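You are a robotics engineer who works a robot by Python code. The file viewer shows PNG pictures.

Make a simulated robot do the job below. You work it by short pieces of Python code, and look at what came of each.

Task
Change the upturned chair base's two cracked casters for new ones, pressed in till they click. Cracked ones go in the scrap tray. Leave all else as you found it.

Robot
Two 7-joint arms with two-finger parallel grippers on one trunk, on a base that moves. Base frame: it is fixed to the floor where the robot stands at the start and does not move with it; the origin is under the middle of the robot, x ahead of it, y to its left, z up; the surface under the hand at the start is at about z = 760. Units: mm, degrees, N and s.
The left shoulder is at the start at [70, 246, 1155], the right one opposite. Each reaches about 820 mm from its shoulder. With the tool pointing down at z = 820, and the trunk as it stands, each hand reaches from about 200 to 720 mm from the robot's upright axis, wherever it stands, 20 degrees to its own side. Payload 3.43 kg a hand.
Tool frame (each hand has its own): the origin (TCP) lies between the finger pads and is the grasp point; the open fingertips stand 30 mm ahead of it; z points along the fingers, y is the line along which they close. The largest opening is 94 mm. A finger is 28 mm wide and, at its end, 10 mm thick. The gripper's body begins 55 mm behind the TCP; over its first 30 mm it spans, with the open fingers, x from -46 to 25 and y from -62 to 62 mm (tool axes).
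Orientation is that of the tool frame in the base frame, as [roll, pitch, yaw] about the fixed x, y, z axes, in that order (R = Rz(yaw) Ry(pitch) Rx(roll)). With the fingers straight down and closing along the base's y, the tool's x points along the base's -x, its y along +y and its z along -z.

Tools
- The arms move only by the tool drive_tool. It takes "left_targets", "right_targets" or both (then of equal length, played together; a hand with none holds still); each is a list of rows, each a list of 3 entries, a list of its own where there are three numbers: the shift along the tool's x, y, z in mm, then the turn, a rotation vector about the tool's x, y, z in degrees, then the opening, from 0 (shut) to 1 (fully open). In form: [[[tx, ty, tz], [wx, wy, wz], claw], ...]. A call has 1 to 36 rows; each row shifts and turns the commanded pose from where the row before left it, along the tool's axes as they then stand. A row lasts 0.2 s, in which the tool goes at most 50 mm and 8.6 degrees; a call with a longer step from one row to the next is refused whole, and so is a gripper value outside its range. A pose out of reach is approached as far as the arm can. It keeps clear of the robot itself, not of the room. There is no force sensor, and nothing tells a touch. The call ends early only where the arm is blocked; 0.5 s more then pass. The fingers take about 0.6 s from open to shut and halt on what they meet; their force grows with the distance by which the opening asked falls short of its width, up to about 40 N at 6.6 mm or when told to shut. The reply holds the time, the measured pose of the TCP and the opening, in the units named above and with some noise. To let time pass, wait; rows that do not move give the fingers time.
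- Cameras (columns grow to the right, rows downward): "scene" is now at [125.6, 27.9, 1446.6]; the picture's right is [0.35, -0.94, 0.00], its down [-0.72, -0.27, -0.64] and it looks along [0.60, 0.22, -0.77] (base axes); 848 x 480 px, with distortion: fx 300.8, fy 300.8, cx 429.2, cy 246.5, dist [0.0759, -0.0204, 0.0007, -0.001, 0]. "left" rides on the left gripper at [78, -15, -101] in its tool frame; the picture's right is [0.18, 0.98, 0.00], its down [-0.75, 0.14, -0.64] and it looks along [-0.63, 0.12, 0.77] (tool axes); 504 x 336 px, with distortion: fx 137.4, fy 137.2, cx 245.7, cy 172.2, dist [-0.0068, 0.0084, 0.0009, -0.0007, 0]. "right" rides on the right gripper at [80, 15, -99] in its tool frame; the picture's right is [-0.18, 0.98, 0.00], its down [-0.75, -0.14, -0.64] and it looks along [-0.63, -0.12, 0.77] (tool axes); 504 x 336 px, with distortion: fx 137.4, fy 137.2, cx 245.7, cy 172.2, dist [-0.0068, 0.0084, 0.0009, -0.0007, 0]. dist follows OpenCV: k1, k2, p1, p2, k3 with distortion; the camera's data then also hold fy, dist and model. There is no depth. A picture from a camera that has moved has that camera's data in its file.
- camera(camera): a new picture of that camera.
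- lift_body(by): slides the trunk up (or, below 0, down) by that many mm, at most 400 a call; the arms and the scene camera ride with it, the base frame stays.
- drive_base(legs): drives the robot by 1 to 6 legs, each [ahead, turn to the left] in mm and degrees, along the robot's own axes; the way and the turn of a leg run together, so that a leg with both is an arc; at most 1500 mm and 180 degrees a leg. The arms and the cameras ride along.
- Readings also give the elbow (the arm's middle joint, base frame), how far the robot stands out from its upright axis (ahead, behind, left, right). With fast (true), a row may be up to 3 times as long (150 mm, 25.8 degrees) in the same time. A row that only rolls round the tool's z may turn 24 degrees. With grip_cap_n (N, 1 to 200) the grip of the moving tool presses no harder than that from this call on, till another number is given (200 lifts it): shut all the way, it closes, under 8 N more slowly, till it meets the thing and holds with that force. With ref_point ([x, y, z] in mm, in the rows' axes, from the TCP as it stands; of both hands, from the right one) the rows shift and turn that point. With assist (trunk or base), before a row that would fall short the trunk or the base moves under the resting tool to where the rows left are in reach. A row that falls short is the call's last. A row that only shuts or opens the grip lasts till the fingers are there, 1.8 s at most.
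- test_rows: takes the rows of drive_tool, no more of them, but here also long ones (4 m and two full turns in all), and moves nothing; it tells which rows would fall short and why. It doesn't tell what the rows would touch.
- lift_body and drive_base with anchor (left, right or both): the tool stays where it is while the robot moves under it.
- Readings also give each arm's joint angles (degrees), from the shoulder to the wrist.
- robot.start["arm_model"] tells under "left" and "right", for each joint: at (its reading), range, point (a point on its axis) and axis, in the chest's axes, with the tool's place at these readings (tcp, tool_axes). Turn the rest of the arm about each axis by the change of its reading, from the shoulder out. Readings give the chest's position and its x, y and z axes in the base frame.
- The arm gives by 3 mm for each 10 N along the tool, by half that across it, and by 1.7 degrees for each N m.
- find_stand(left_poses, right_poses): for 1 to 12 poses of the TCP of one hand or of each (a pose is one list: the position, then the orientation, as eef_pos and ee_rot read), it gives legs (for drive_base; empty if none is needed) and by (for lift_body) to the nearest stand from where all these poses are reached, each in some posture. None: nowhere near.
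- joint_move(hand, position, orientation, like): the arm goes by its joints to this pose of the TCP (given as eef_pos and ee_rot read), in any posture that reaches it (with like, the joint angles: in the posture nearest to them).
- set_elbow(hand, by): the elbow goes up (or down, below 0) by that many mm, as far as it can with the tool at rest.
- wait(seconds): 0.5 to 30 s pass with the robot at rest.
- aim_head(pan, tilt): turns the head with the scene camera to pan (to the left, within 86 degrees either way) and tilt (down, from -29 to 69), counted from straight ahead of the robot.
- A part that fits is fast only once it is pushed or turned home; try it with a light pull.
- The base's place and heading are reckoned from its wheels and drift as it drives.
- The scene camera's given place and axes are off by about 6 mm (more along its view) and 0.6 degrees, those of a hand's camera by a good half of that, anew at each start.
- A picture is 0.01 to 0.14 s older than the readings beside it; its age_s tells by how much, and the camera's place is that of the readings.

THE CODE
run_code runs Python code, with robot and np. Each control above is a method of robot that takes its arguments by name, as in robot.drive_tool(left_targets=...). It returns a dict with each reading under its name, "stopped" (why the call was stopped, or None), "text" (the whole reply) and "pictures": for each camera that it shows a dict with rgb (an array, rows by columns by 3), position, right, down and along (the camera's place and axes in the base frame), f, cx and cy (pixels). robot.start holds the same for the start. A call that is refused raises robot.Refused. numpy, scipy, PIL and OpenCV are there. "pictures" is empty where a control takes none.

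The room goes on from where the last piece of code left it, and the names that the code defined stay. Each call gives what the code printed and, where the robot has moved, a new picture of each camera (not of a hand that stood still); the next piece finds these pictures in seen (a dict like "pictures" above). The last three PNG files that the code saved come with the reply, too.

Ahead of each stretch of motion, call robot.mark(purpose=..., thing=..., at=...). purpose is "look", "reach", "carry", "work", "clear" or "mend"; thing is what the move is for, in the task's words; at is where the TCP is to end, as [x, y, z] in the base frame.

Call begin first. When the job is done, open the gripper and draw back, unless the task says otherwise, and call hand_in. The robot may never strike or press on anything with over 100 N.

Request:
begin()

```text
The code runs in /workdir/runs/start0.
time_s: 0.0
left_eef_pos: [364.6, 337.7, 1042.8]
left_ee_rot: [179.9, -0.1, -179.9]
left_opening: 93.8
left_joint angles: [169.6, -18.4, -25.0, 130.7, 43.4, -59.3, -25.3]
left_elbow: [147.2, 167.7, 1424.1]
right_eef_pos: [583.2, -60.9, 1129.4]
right_ee_rot: [180.0, -0.1, -180.0]
right_opening: 94.1
right_joint angles: [138.0, -5.6, 27.1, 60.0, 14.8, -95.7, 55.6]
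right_elbow: [281.4, -205.4, 1350.3]
trunk travel left (down, up): [-735.0, 105.0]
robot x, y, heading: [0.3, 3.0, -0.0]
stands out: [644.0, 272.0, 400.0, 309.0]
chest position: [-0.1, -0.3, 1154.2]
chest axes: [[1.0, 0.0, -0.0001], [0.0, 1.0, -0.0001], [0.0001, 0.0001, 1.0]]
head pan, tilt: [20.3, 50.4]
at 0 s; pictures: scene, right, left
```

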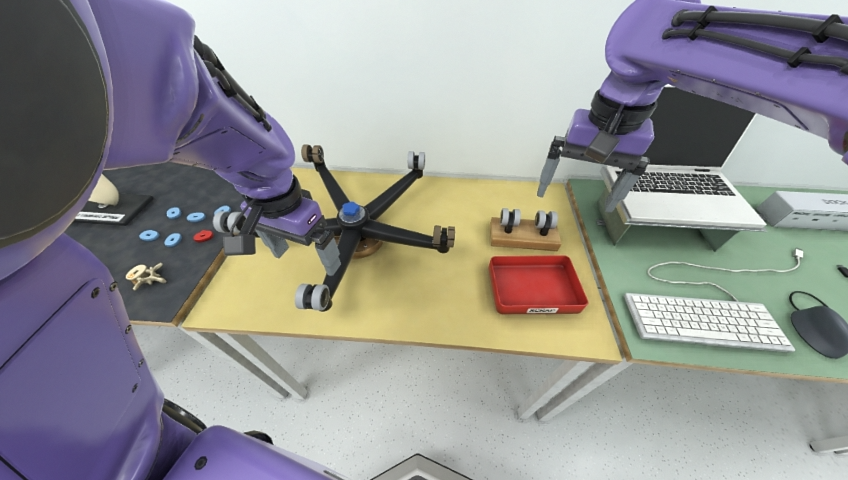

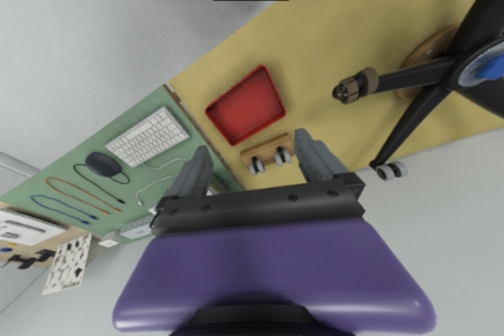

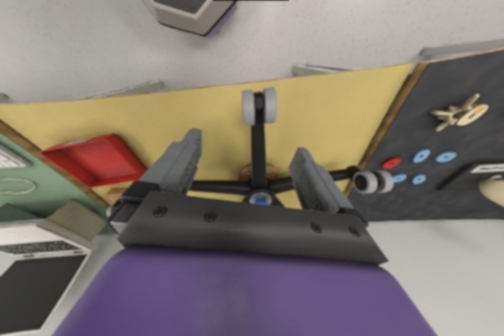

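```python
import numpy as np, cv2
from PIL import Image
print(robot.start.keys())
for k,v in robot.start['pictures'].items():
    print(k,{a:(b if a!='rgb' else b.shape) for a,b in v.items()})
print(robot.start['arm_model'])
print(robot.start['text'])
def crop(p,x0,y0,x1,y1,s,name):
    im=p['rgb'] if isinstance(p,dict) else p
    c=cv2.resize(im[y0:y1,x0:x1],None,fx=s,fy=s,interpolation=cv2.INTER_CUBIC)
    Image.fromarray(c).save(name)
P0=robot.start['pictures']
crop(P0['scene'],200,130,480,330,5,'a.png')
crop(P0['scene'],460,180,620,330,7,'b.png')
crop(P0['right'],190,20,504,220,4,'c.png')
```

```text
dict_keys(['stopped', 'text', 'time_s', 'left_eef_pos', 'left_ee_rot', 'left_opening', 'left_joint angles', 'left_elbow', 'right_eef_pos', 'right_ee_rot', 'right_opening', 'right_joint angles', 'right_elbow', 'trunk travel left (down, up)', 'robot x, y, heading', 'stands out', 'chest position', 'chest axes', 'head pan, tilt', 'pictures', 'arm_model'])
scene {'position': array([ 125.6,   27.9, 1446.6]), 'right': array([ 0.3466, -0.938 ,  0.    ]), 'down': array([-0.7227, -0.267 , -0.6375]), 'along': array([ 0.598 ,  0.2209, -0.7705]), 'f': 300.8, 'cx': 429.2, 'cy': 246.5, 'fy': 300.8, 'dist': array([ 0.0759, -0.0204,  0.0007, -0.001 ,  0.    ]), 'model': 'radial', 'age_s': 0.082, 'rgb': (480, 848, 3)}
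right {'position': array([ 504.9,  -45.2, 1230.2]), 'right': array([ 1.852e-01,  9.827e-01, -6.000e-04]), 'down': array([ 0.754 , -0.1417,  0.6414]), 'along': array([ 0.6302, -0.1192, -0.7672]), 'f': 137.4, 'cx': 245.7, 'cy': 172.2, 'fy': 137.2, 'dist': array([-0.0068,  0.0084,  0.0009, -0.0007,  0.    ]), 'model': 'radial', 'age_s': 0.079, 'rgb': (336, 504, 3)}
left {'position': array([ 285.9,  323.4, 1144. ]), 'right': array([-1.836e-01,  9.830e-01,  8.000e-04]), 'down': array([0.7544, 0.1403, 0.6412]), 'along': array([ 0.6302,  0.1184, -0.7673]), 'f': 137.4, 'cx': 245.7, 'cy': 172.2, 'fy': 137.2, 'dist': array([-0.0068,  0.0084,  0.0009, -0.0007,  0.    ]), 'model': 'radial', 'age_s': 0.077, 'rgb': (336, 504, 3)}
{'left': {'at': [169.6, -18.44, -25.02, 130.66, 43.43, -59.34, -25.29], 'range': [[-66.0, 170.0], [-23.0, 147.0], [-147.0, 147.0], [2.0, 144.0], [-164.0, 164.0], [-164.0, 164.0], [-172.0, 172.0]], 'point': [[69.8, 177.0, 0.1], [69.8, 246.2, 0.1], [84.7, 218.7, 81.1], [146.5, 166.5, 269.3], [230.5, 221.8, 222.0], [363.1, 337.9, 78.2], [363.1, 337.9, 23.2]], 'axis': [[0.0, -1.0, -0.0001], [-0.9836, 0.0, 0.1804], [-0.1711, 0.3163, -0.9331], [-0.3642, 0.8597, 0.3582], [-0.5829, -0.5104, 0.6322], [0.3698, -0.7832, 0.4999], [-0.0001, -0.0004, 1.0]], 'slides': [False, False, False, False, False, False, False], 'tcp': [363.1, 338.0, -111.8], 'tool_axes': [[-1.0, 0.0, -0.0001], [0.0, 1.0, 0.0004], [0.0001, 0.0004, -1.0]]}, 'right': {'at': [138.01, -5.6, 27.14, 60.04, 14.78, -95.73, 55.62], 'range': [[-66.0, 170.0], [-23.0, 147.0], [-147.0, 147.0], [2.0, 144.0], [-164.0, 164.0], [-164.0, 164.0], [-172.0, 172.0]], 'point': [[69.8, -177.1, 0.1], [69.8, -246.4, 0.1], [127.7, -237.9, 64.3], [281.3, -204.6, 195.6], [383.3, -161.5, 205.2], [583.3, -61.0, 165.4], [583.4, -61.0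, 110.4]], 'axis': [[0.0, -1.0, -0.0001], [0.7433, 0.0, -0.669], [0.6658, 0.0976, 0.7398], [-0.3972, 0.8856, 0.2406], [0.8797, 0.4421, -0.1749], [0.7148, -0.489, -0.4999], [0.0004, 0.0, -1.0]], 'slides': [False, False, False, False, False, False, False], 'tcp': [583.4, -61.0, -24.6], 'tool_axes': [[-1.0, -0.0001, -0.0004], [-0.0001, 1.0, 0.0], [0.0004, 0.0, -1.0]]}}
time_s: 0.0
left_eef_pos: [364.6, 337.7, 1042.8]
left_ee_rot: [179.9, -0.1, -179.9]
left_opening: 93.8
left_joint angles: [169.6, -18.4, -25.0, 130.7, 43.4, -59.3, -25.3]
left_elbow: [147.2, 167.7, 1424.1]
right_eef_pos: [583.2, -60.9, 1129.4]
right_ee_rot: [180.0, -0.1, -180.0]
right_opening: 94.1
right_joint angles: [138.0, -5.6, 27.1, 60.0, 14.8, -95.7, 55.6]
right_elbow: [281.4, -205.4, 1350.3]
trunk travel left (down, up): [-735.0, 105.0]
robot x, y, heading: [0.3, 3.0, -0.0]
stands out: [644.0, 272.0, 400.0, 309.0]
chest position: [-0.1, -0.3, 1154.2]
chest axes: [[1.0, 0.0, -0.0001], [0.0, 1.0, -0.0001], [0.0001, 0.0001, 1.0]]
head pan, tilt: [20.3, 50.4]
at 0 s; pictures: a.png, b.png, c.png
```

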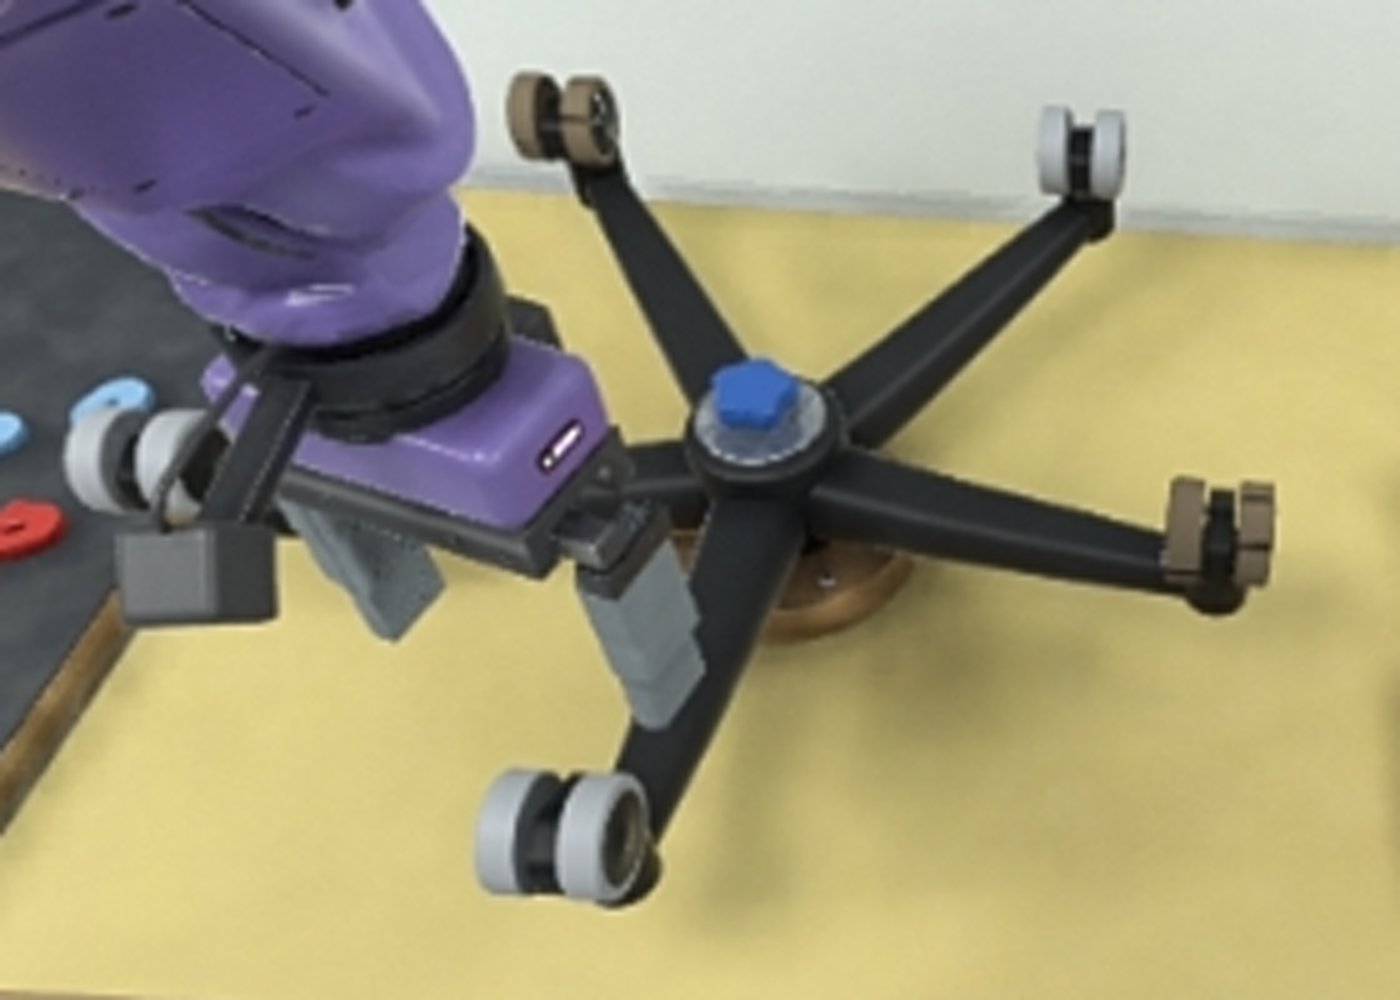

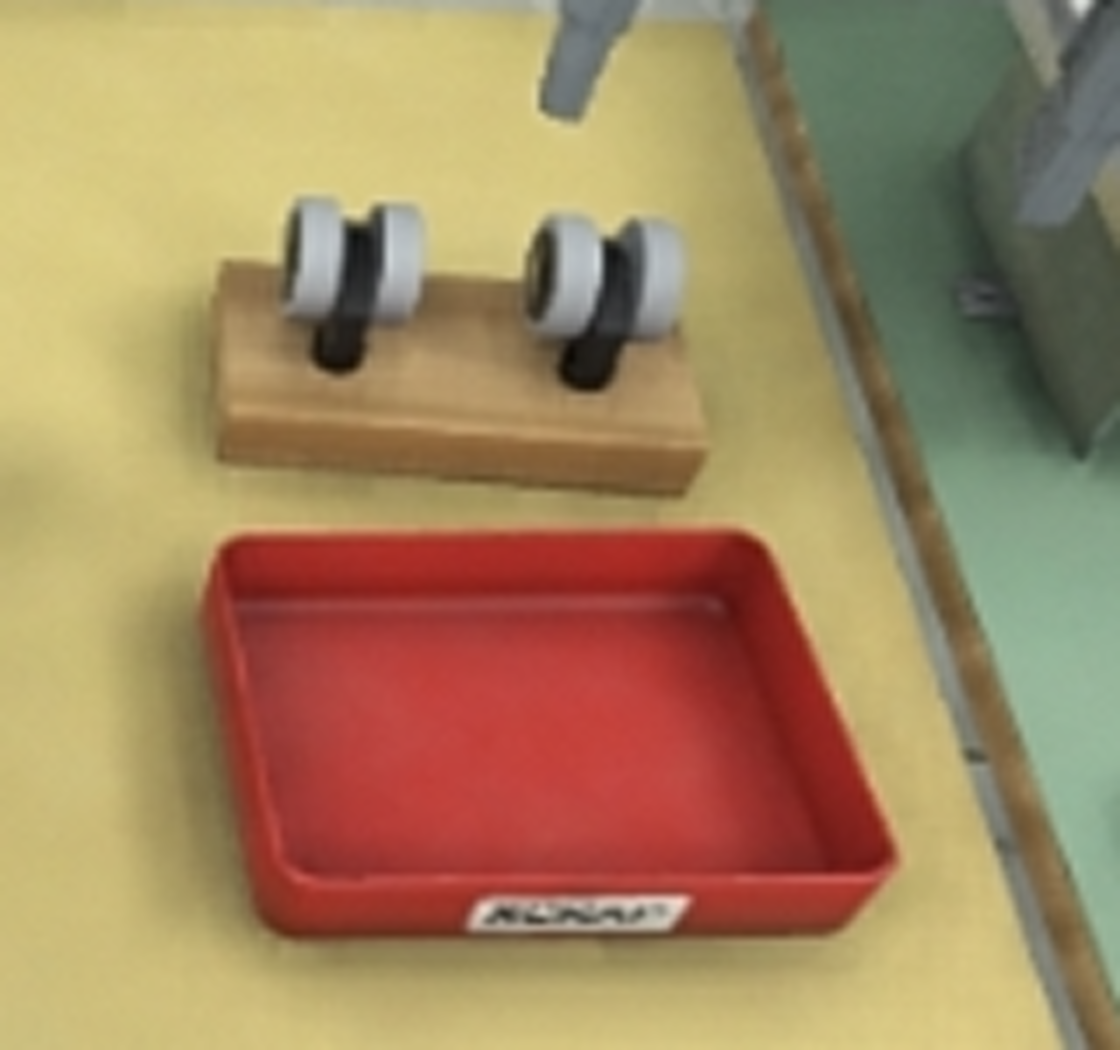

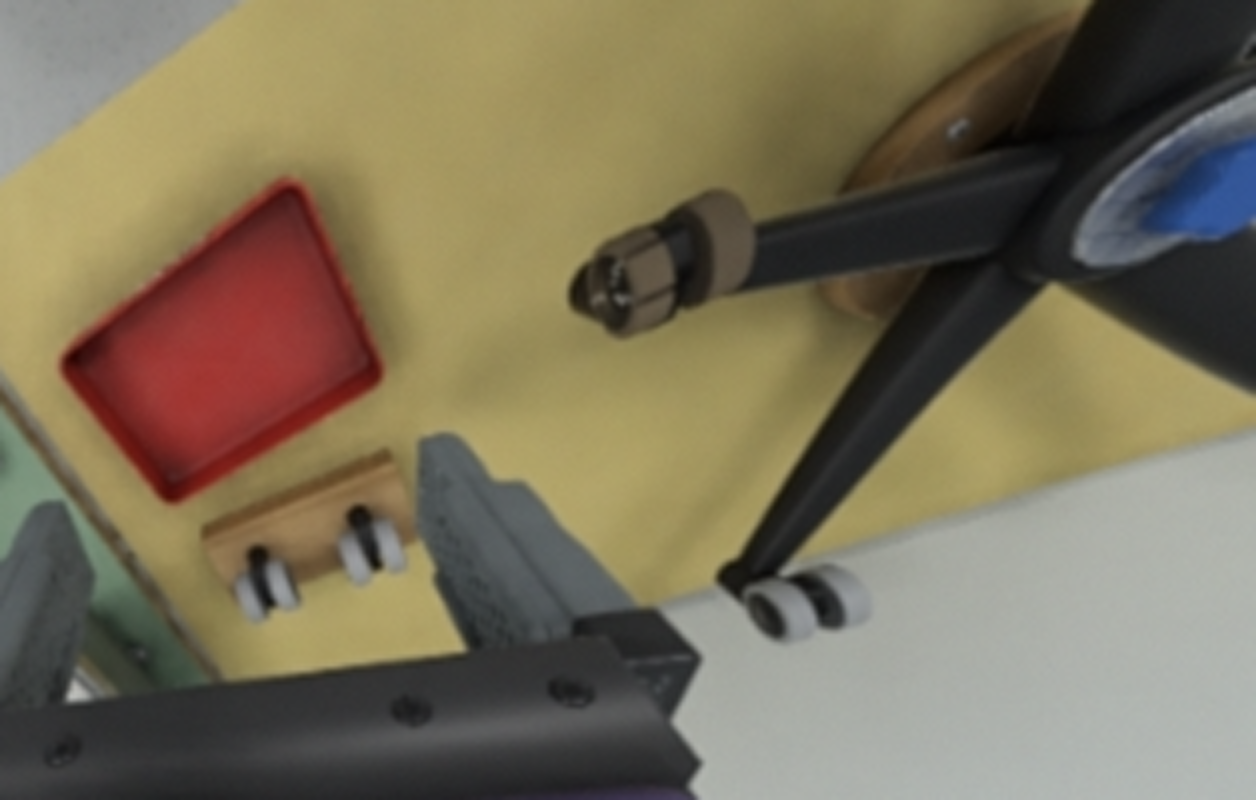

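```python
from scipy.spatial.transform import Rotation as Rot
from scipy.optimize import least_squares
np.set_printoptions(precision=1,suppress=True,linewidth=150)
def Kof(p): return np.array([[p['f'],0,p['cx']],[0,p['fy'],p['cy']],[0,0,1.]])
def Rof(p): return np.array([p['right'],p['down'],p['along']]).T
def ray(p,u,v):
    n=cv2.undistortPointsIter(np.array([[[u,v]]],float),Kof(p),np.array(p['dist']),None,None,(3,100,1e-9))[0,0]
    d=Rof(p)@np.array([n[0],n[1],1]); return np.array(p['position']),d/np.linalg.norm(d)
def proj(p,X):
    X=np.atleast_2d(np.array(X,float)); c=(X-p['position'])@Rof(p)
    uv,_=cv2.projectPoints(c,np.zeros(3),np.zeros(3),Kof(p),np.array(p['dist'])); return uv[:,0]
def onz(p,u,v,z):
    o,d=ray(p,u,v); return o+d*(z-o[2])/d[2]
def tri(obs):
    A=np.zeros((3,3));b=np.zeros(3);rs=[]
    for p,u,v in obs:
        o,d=ray(p,u,v);M=np.eye(3)-np.outer(d,d);A+=M;b+=M@o;rs.append((o,M))
    X=np.linalg.solve(A,b); return X,[round(float(np.linalg.norm(M@(X-o))),1) for o,M in rs]
S,R_,L_=P0['scene'],P0['right'],P0['left']
def sa(x,y): return (S,200+(x+.5)/5-.5,130+(y+.5)/5-.5)
def sb(x,y): return (S,460+(x+.5)/7-.5,180+(y+.5)/7-.5)
def rc(x,y): return (R_,190+(x+.5)/4-.5,20+(y+.5)/4-.5)
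print('crackA',tri([sa(1220,532),rc(675,262)]))
print('far good',tri([sa(1082,152),rc(808,603)]))
print('knob',tri([sa(755,388),rc(1225,190),(L_,261,200)]))
print('near good',tri([sa(560,832),(L_,259.5,106)]))
print('left good',tri([sa(150,465),(L_,373,182)]))
print('new1',tri([sb(352,260),rc(372,550)]))
print('new2',tri([sb(606,277),rc(267,590)]))
print('new1 stem',tri([sb(338,358),rc(358,517)]))
print('new2 stem',tri([sb(586,377),rc(258,557)]))
print('tray',tri([sb(225,540),rc(380,375)]),tri([sb(750,533),rc(172,500)]),tri([sb(893,865),rc(63,365)]),tri([sb(285,878),rc(292,182)]))
print('block',tri([sb(222,412),rc(388,462)]),tri([sb(706,445),rc(205,541)]))
print('sockA',tri([sa(1215,590),rc(590,292)]))
print('crackB',onz(*sa(562,118),950))
for u,v in [(184,329),(622,361),(566,181),(330,170)]: print(onz(S,u,v,760))
crop(L_,150,60,420,240,5,'a.png')
crop(S,290,135,340,180,18,'b.png')
crop(S,420,215,470,260,18,'c.png')
```

```text
crackA (array([585.3, 162.5, 912. ]), [2.7, 2.7])
far good (array([838.9, 333.3, 913.7]), [1.2, 1.2])
knob (array([622.8, 439.1, 870.3]), [6.6, 0.5, 7.1])
near good (array([337.4, 355.4, 915.5]), [0.8, 0.8])
left good (array([437.5, 635.6, 928. ]), [2.2, 2.2])
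new1 (array([780.9,  27.4, 840. ]), [2.7, 2.7])
new2 (array([810.8, -67.8, 835.3]), [4.2, 4.2])
new1 stem (array([777.5,  23.4, 788.4]), [4.7, 4.7])
new2 stem (array([813.9, -75.3, 775.7]), [5.7, 5.7])
tray (array([650.9,  43.6, 803.2]), [1.7, 1.7]) (array([ 725.9, -139. ,  799.7]), [5.3, 5.3]) (array([ 606.4, -198.6,  781.3]), [6.4, 6.4]) (array([526.3,  -7.6, 784.4]), [2.3, 2.3])
block (array([737.5,  58.2, 776.5]), [1.0, 1.0]) (array([ 780.7, -122.3,  785.7]), [6.1, 6.1])
sockA (array([615. , 171.4, 828.7]), [1.3, 1.3])
crackB [716.8 598.1 950. ]
[226.7 674.2 760. ]
[ 499.4 -286.1  760. ]
[1109.4 -125.7  760. ]
[875.7 695.4 760. ]
at 0 s; pictures: a.png, b.png, c.png
```

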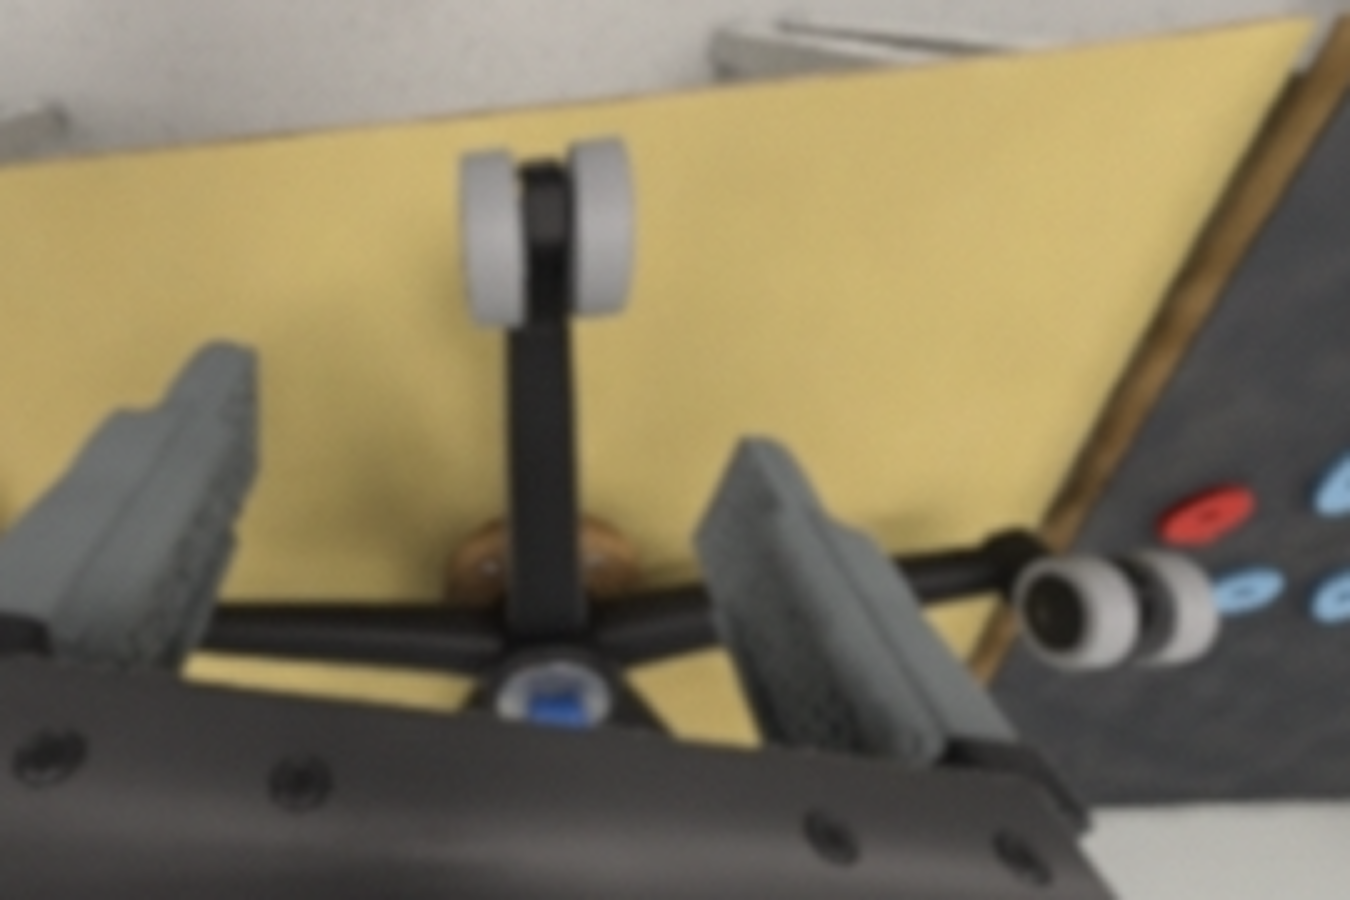

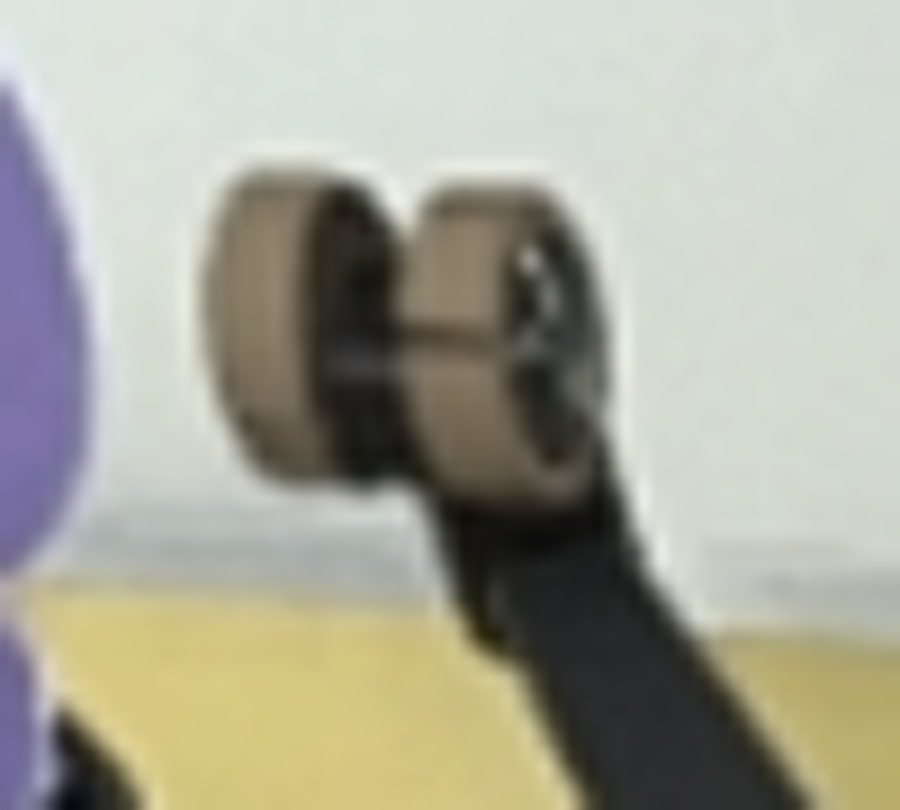

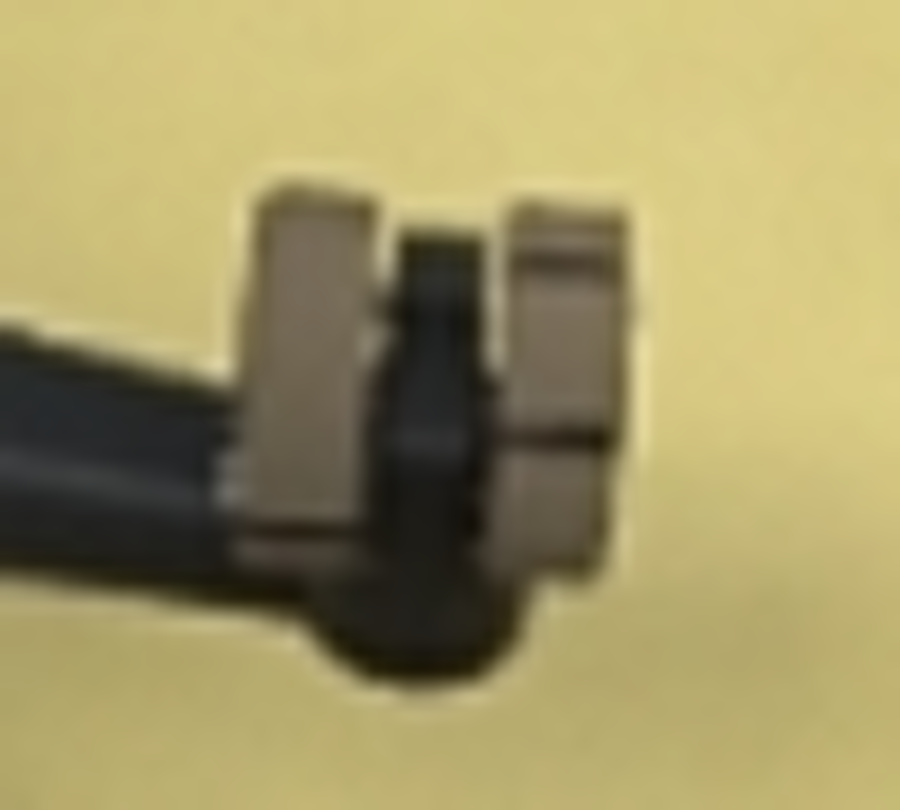

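```python
def avgpic(cam,n=8):
    ps=[robot.camera(camera=cam)['pictures'][cam] for _ in range(n)]
    p=dict(ps[-1]); p['f32']=np.mean([q['rgb'].astype(np.float32) for q in ps],0); p['rgb']=p['f32'].round().astype(np.uint8)
    for k in ['position','right','down','along']: p[k]=np.mean([q[k] for q in ps],0)
    return p
S0=avgpic('scene');R0=avgpic('right');L0=avgpic('left')
def g(im,gam=0.6): return (255*(im/255.)**gam).astype(np.uint8)
crop(g(S0['rgb']),280,130,480,330,6,'a.png')
crop(S0,150,330,650,480,3,'b.png')
crop(L0,100,0,504,120,4,'c.png')
print(tri([(S,418,454),(L_,204,36)]))
B=onz(*sa(562,118),914);print(B)
def pose(p,yaw): return list(map(float,p))+[180,0,180+yaw]
print(robot.find_stand(left_poses=[pose(B,16),pose(B+[0,0,70],16)]))
print(robot.find_stand(left_poses=[pose(B,16),pose(B+[0,0,70],16),pose([781,27,835],16),pose([630,-40,850],16)]))
print(robot.find_stand(left_poses=[pose(B,16),pose(B+[0,0,70],16),pose([781,27,835],16),pose([630,-40,850],16)],right_poses=[pose([585,162,912],16),pose([811,-68,835],16),pose([630,-120,850],16)]))
```

```text
(array([238.3, 106.4, 177.7]), [4.6, 4.6])
[759.7 639.4 914. ]
{'stopped': None, 'text': 'legs: [[0.0, 45.0], [318.2, 0.0], [0.0, -45.0]]\nby: 0.0', 'legs': [[0.0, 45.0], [318.2, 0.0], [0.0, -45.0]], 'by': 0.0, 'pictures': {}}
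{'stopped': None, 'text': 'legs: [[0.0, 11.3], [382.4, 0.0], [0.0, -11.3]]\nby: 0.0', 'legs': [[0.0, 11.3], [382.4, 0.0], [0.0, -11.3]], 'by': 0.0, 'pictures': {}}
{'stopped': None, 'text': 'legs: [[0.0, 14.0], [309.2, 0.0], [0.0, -14.0]]\nby: 0.0', 'legs': [[0.0, 14.0], [309.2, 0.0], [0.0, -14.0]], 'by': 0.0, 'pictures': {}}
at 0 s; pictures: scene, a.png, b.png, c.png
```

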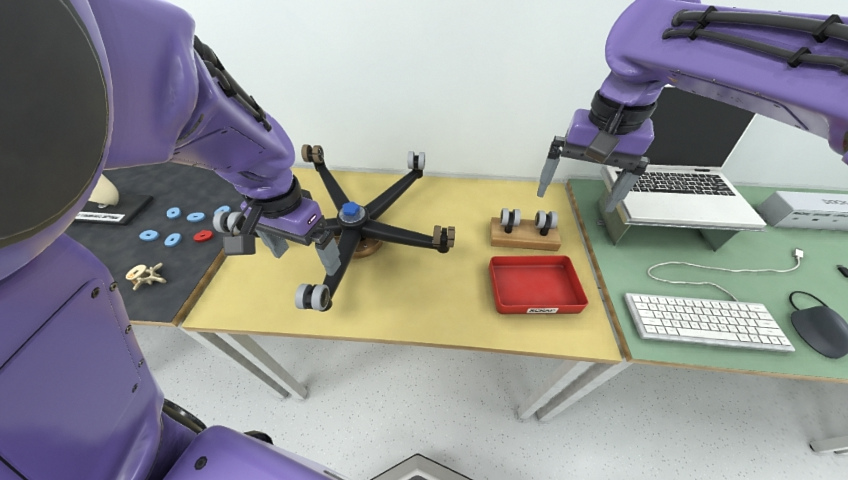

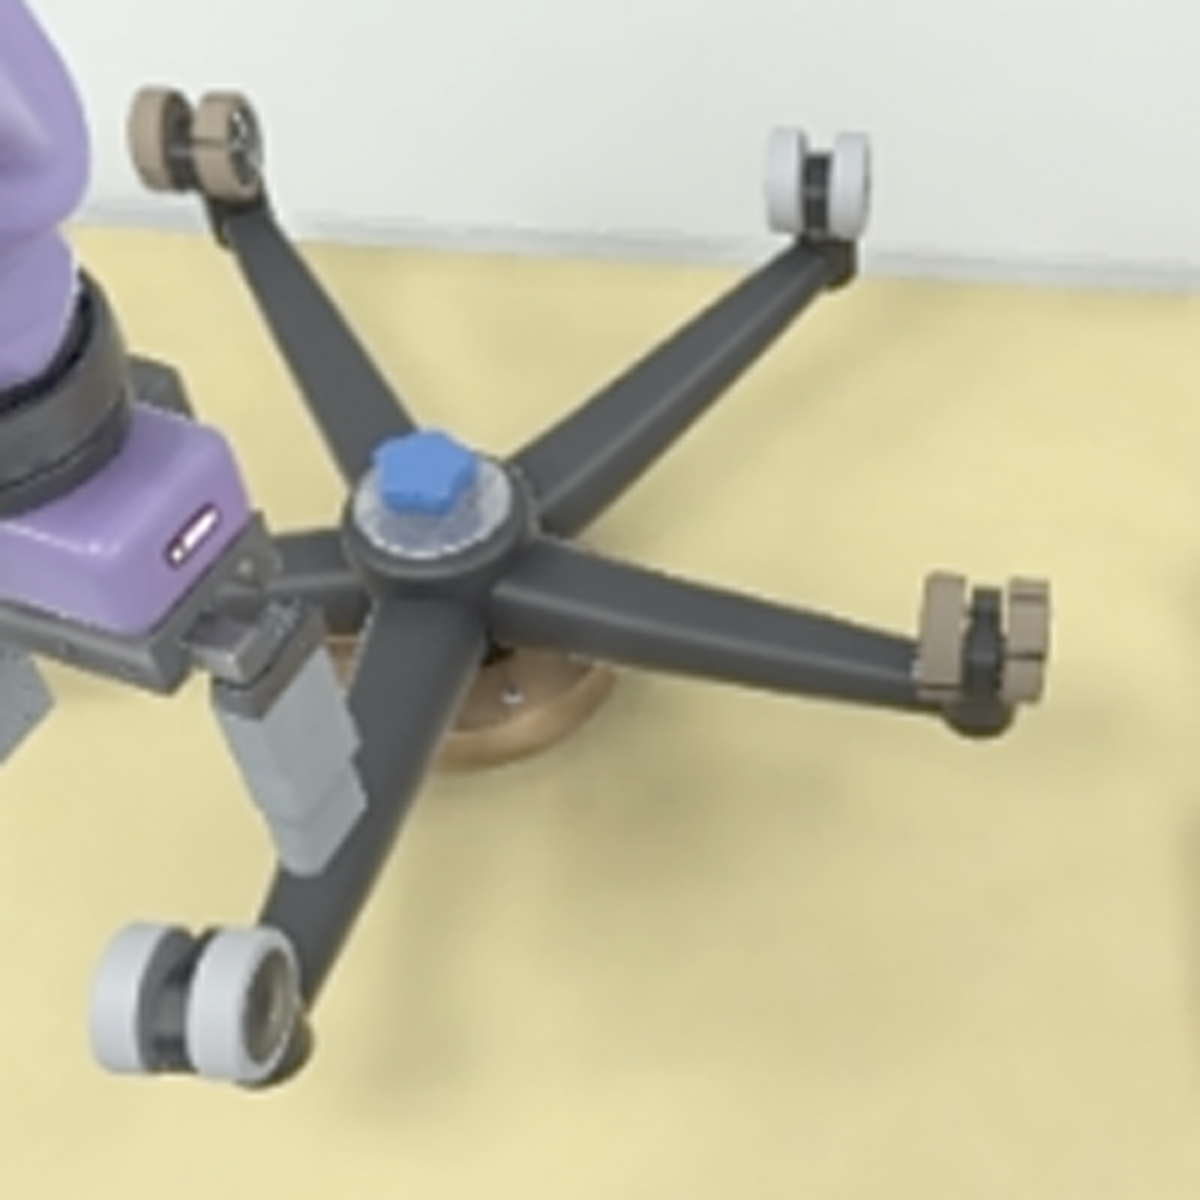

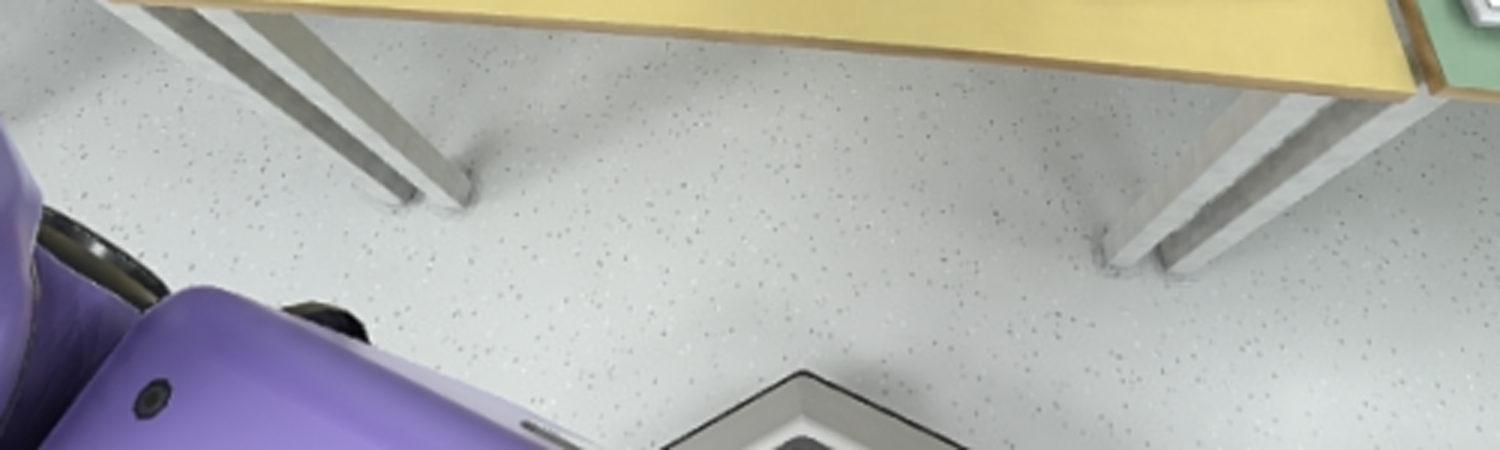

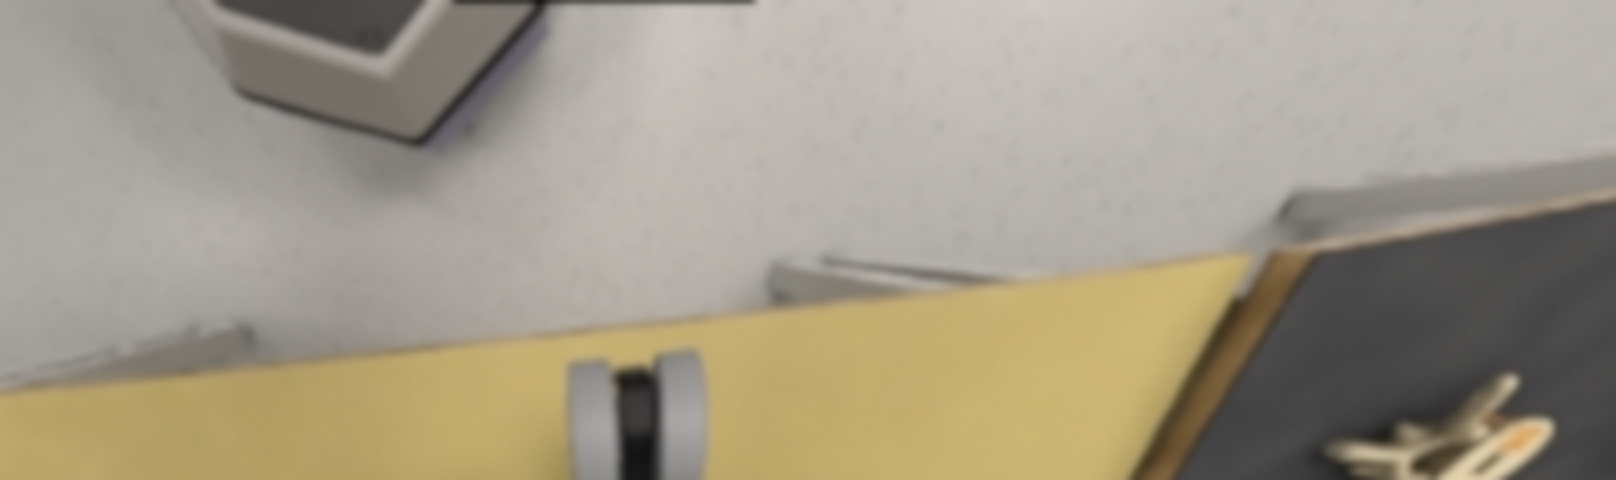

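```python
AM=robot.start['arm_model']
def fk(h,q,pts=False):
    m=AM[h];R=np.eye(3);t=np.zeros(3);P=[]
    for i in range(7):
        a=np.array(m['axis'][i]);a=a/np.linalg.norm(a);p=np.array(m['point'][i])
        P.append(R@p+t)
        Ri=Rot.from_rotvec(a*np.radians(q[i]-m['at'][i])).as_matrix()
        t=R@(p-Ri@p)+t;R=R@Ri
    X=R@np.array(m['tcp'])+t;Rt=R@np.array(m['tool_axes']).T
    return (X,Rt,np.array(P)) if pts else (X,Rt)
def Rz(a): return Rot.from_euler('z',a,degrees=True).as_matrix()
def Rdown(yaw): return Rz(yaw)@np.diag([-1.,1,-1])
def ik(h,X,Rt,q0,w=0.02):
    rg=np.array(AM[h]['range']);q0=np.clip(q0,rg[:,0]+2.1,rg[:,1]-2.1)
    def f(q):
        x,r=fk(h,q);return np.r_[x-X,200*Rot.from_matrix(r@Rt.T).as_rotvec(),w*(q-q0)]
    s=least_squares(f,q0,bounds=(rg[:,0]+2,rg[:,1]-2),max_nfev=60);return s.x,np.linalg.norm(s.fun[:6])
T={'B':('left',[760,639,914]),'Bup':('left',[760,639,1000]),'n1':('left',[781,27,835]),'n1up':('left',[781,27,900]),'trayL':('left',[600,-25,830]),
   'A':('right',[585,162,912]),'Aup':('right',[585,162,1000]),'n2':('right',[811,-68,835]),'trayR':('right',[640,-115,830])}
q0={'left':np.array([110,10,-25,60,20,-80,-25.]),'right':np.array([110,10,25,60,-20,-80,25.])}
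for st in [(205,60,0),(190,90,0),(200,60,-8),(185,110,-8),(185,110,-15),(180,130,5)]:
    print(st,'n=',round(st[0]*.962+st[1]*.273))
    for k,(h,X) in T.items():
        Xc=Rz(-st[2])@(np.array(X)-[st[0],st[1],1154.])
        q,e=ik(h,Xc,Rdown(16-st[2]),q0[h])
        print('   ',k,q.round(0),round(e,1))
```

```text
(205, 60, 0) n= 214
    B [114.  26. -25.  50.  35. -74.  -4.] 0.0
    Bup [124.  25. -28.  51.  35. -83.   1.] 0.0
    n1 [104. -21.  21.  49.  -1. -65.  70.] 0.0
    n1up [114. -21.  21.  55.   6. -69.  70.] 0.0
    trayL [120. -21.  40.  90. -30. -45. 100.] 0.1
    A [135. -21.  46.  94. -16. -51.  65.] 0.0
    Aup [143. -14.  52.  95.  -9. -64.  67.] 0.0
    n2 [106.   4.  29.  63. -21. -61.  31.] 0.0
    trayR [130.   7.  15. 113. -35. -28.  36.] 0.0
(190, 90, 0) n= 207
    B [114.  23. -24.  52.  35. -73.  -1.] 0.0
    Bup [124.  21. -27.  53.  36. -82.   4.] 0.0
    n1 [ 90. -21.  38.  29. -19. -80.  79.] 0.1
    n1up [103. -21.  32.  38.  -5. -81.  78.] 0.1
    trayL [113. -21.  43.  81. -33. -53. 104.] 0.1
    A [135. -16.  43.  97. -17. -50.  62.] 0.0
    Aup [143. -10.  49.  98. -10. -63.  64.] 0.0
    n2 [104.   7.  29.  59. -21. -64.  27.] 0.0
    trayR [129.  13.  14. 111. -38. -31.  34.] 0.0
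(200, 60, -8) n= 209
    B [121.  33. -33.  58.  35. -69.  -9.] 0.0
    Bup [131.  30. -38.  59.  35. -79.  -4.] 0.0
    n1 [112. -21.   6.  64.  18. -55.  58.] 0.0
    n1up [122. -21.   7.  68.  22. -61.  59.] 0.0
    trayL [127. -21.  31.  98. -17. -35.  91.] 0.1
    A [123. -21.  55.  85. -28. -63.  73.] 0.0
    Aup [139. -20.  56.  85.  -9. -69.  65.] 0.0
    n2 [ 97.  -8.  33.  42. -17. -72.  28.] 0.0
    trayR [124.   4.  24. 104. -36. -37.  38.] 0.0
(185, 110, -8) n= 208
    B [122.  26. -32.  65.  35. -66.  -7.] 0.0
    Bup [132.  24. -37.  66.  36. -76.  -2.] 0.0
    n1 [102. -21.  12.  45.   9. -67.  70.] 0.0
    n1up [113. -21.  13.  51.  14. -71.  70.] 0.0
    trayL [119. -21.  36.  85. -23. -46. 100.] 0.1
    A [132. -20.  47.  91. -19. -54.  60.] 0.0
    Aup [140. -13.  53.  92. -11. -66.  61.] 0.0
    n2 [ 95.  -4.  33.  38. -16. -75.  23.] 0.0
    trayR [123.  11.  23. 102. -38. -40.  33.] 0.0
(185, 110, -15) n= 208
    B [128.  32. -41.  71.  37. -63. -12.] 0.0
    Bup [137.  28. -46.  71.  37. -73.  -8.] 0.0
    n1 [111. -21.  -0.  60.  25. -58.  60.] 0.0
    n1up [120. -21.   2.  65.  28. -63.  60.] 0.0
    trayL [126. -21.  28.  93. -12. -38.  92.] 0.1
    A [123. -21.  55.  84. -28. -63.  65.] 0.0
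    Aup [137. -19.  57.  84. -11. -70.  60.] 0.0
    n2 [ 82. -17.  47.  11. -26. -87.  21.] 9.9
    trayR [118.   6.  29.  94. -36. -45.  31.] 0.0
(180, 130, 5) n= 209
    B [111.  14. -20.  49.  36. -75.   5.] 0.0
    Bup [120.  13. -21.  49.  37. -84.  10.] 0.0
    n1 [ 76. -21.  90.  28. -76. -87.  87.] 36.9
    n1up [ 83. -21.  90.  30. -67. -95.  91.] 30.4
    trayL [ 87. -21.  67.  62. -58. -83. 116.] 0.1
    A [139.  -8.  37. 108. -19. -44.  59.] 0.0
    Aup [147.  -0.  43. 108. -13. -58.  61.] 0.0
    n2 [108.  18.  26.  66. -23. -60.  24.] 0.0
    trayR [132.  21.   5. 114. -40. -29.  28.] 0.0
at 0 s; pictures: none, as the robot has not moved
```

```python
print([onz(S,u,479,760).round() for u in (350,429,520,600,700)], onz(S,522,418,0), onz(S,303,398,0))
robot.mark(purpose="reach",thing="cracked casters on the chair base",at=[787,-33,1129])
r=robot.drive_base(legs=[[106,25],[106,-27]])
print(r['text'])
```

```text
[array([111., 171., 760.]), array([158.,  40., 760.]), array([ 215., -110.,  760.]), array([ 266., -240.,  760.]), array([ 330., -400.,  760.])] [ 513.3 -241.5    0. ] [263.6 659.2   0. ]
time_s: 3.5
left_eef_pos: [577.8, 371.7, 1043.0]
left_ee_rot: [-180.0, 0.0, 178.4]
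left_opening: 93.8
left_joint angles: [169.6, -18.3, -25.0, 130.7, 43.3, -59.3, -25.3]
left_elbow: [357.2, 206.3, 1421.4]
right_eef_pos: [787.2, -33.7, 1130.1]
right_ee_rot: [-179.9, 0.0, 178.4]
right_opening: 94.1
right_joint angles: [138.0, -5.6, 27.1, 60.0, 14.9, -95.8, 55.6]
right_elbow: [478.4, -170.4, 1349.1]
trunk travel left (down, up): [-735.0, 105.0]
robot x, y, heading: [209.0, 45.2, -1.7]
stands out: [644.0, 272.0, 400.0, 309.0]
chest position: [206.0, 43.9, 1155.9]
chest axes: [[0.9996, -0.0275, -0.0006], [0.0275, 0.9996, 0.0006], [0.0005, -0.0006, 1.0]]
head pan, tilt: [20.3, 50.4]
at 3 s; pictures: scene, right, left
```

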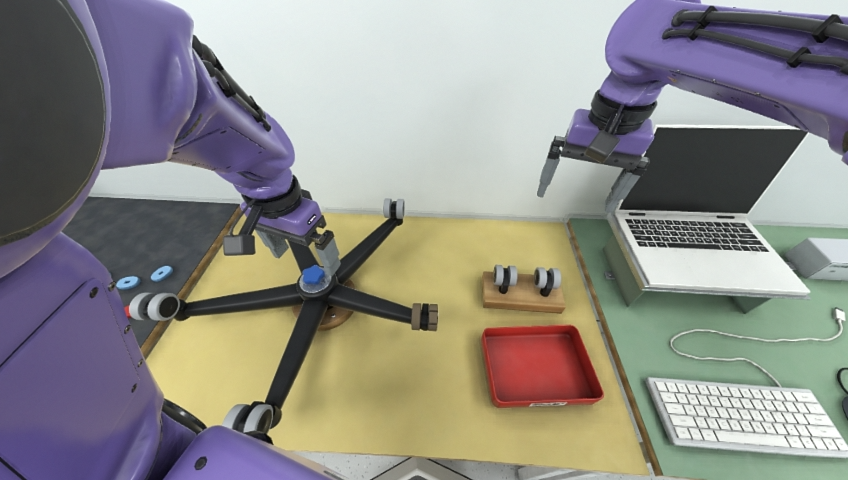

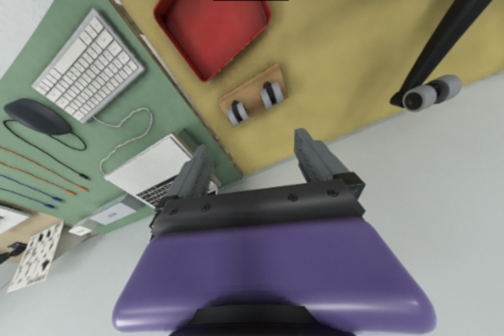

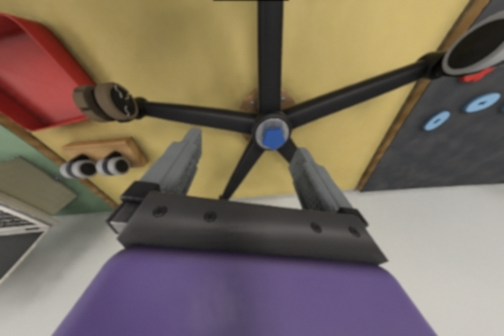

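```python
S1=avgpic('scene');R1=avgpic('right');L1=avgpic('left')
def multi(items,name):
    ims=[]
    for p,x0,y0,w,h,s in items:
        im=g(p['rgb'],0.7)[y0:y0+h,x0:x0+w]
        ims.append(cv2.resize(im,None,fx=s,fy=s,interpolation=cv2.INTER_CUBIC))
    H=max(i.shape[0] for i in ims)
    Image.fromarray(np.hstack([np.pad(i,((0,H-i.shape[0]),(0,4),(0,0))) for i in ims])).save(name)
multi([(S1,400,292,50,50,14),(L1,65,65,90,70,10)],'a.png')
multi([(S1,475,255,100,65,9),(R1,210,58,85,75,8)],'b.png')
multi([(R1,380,60,90,65,9),(S1,120,280,75,55,10)],'c.png')
```

```text
at 3 s; pictures: a.png, b.png, c.png
```

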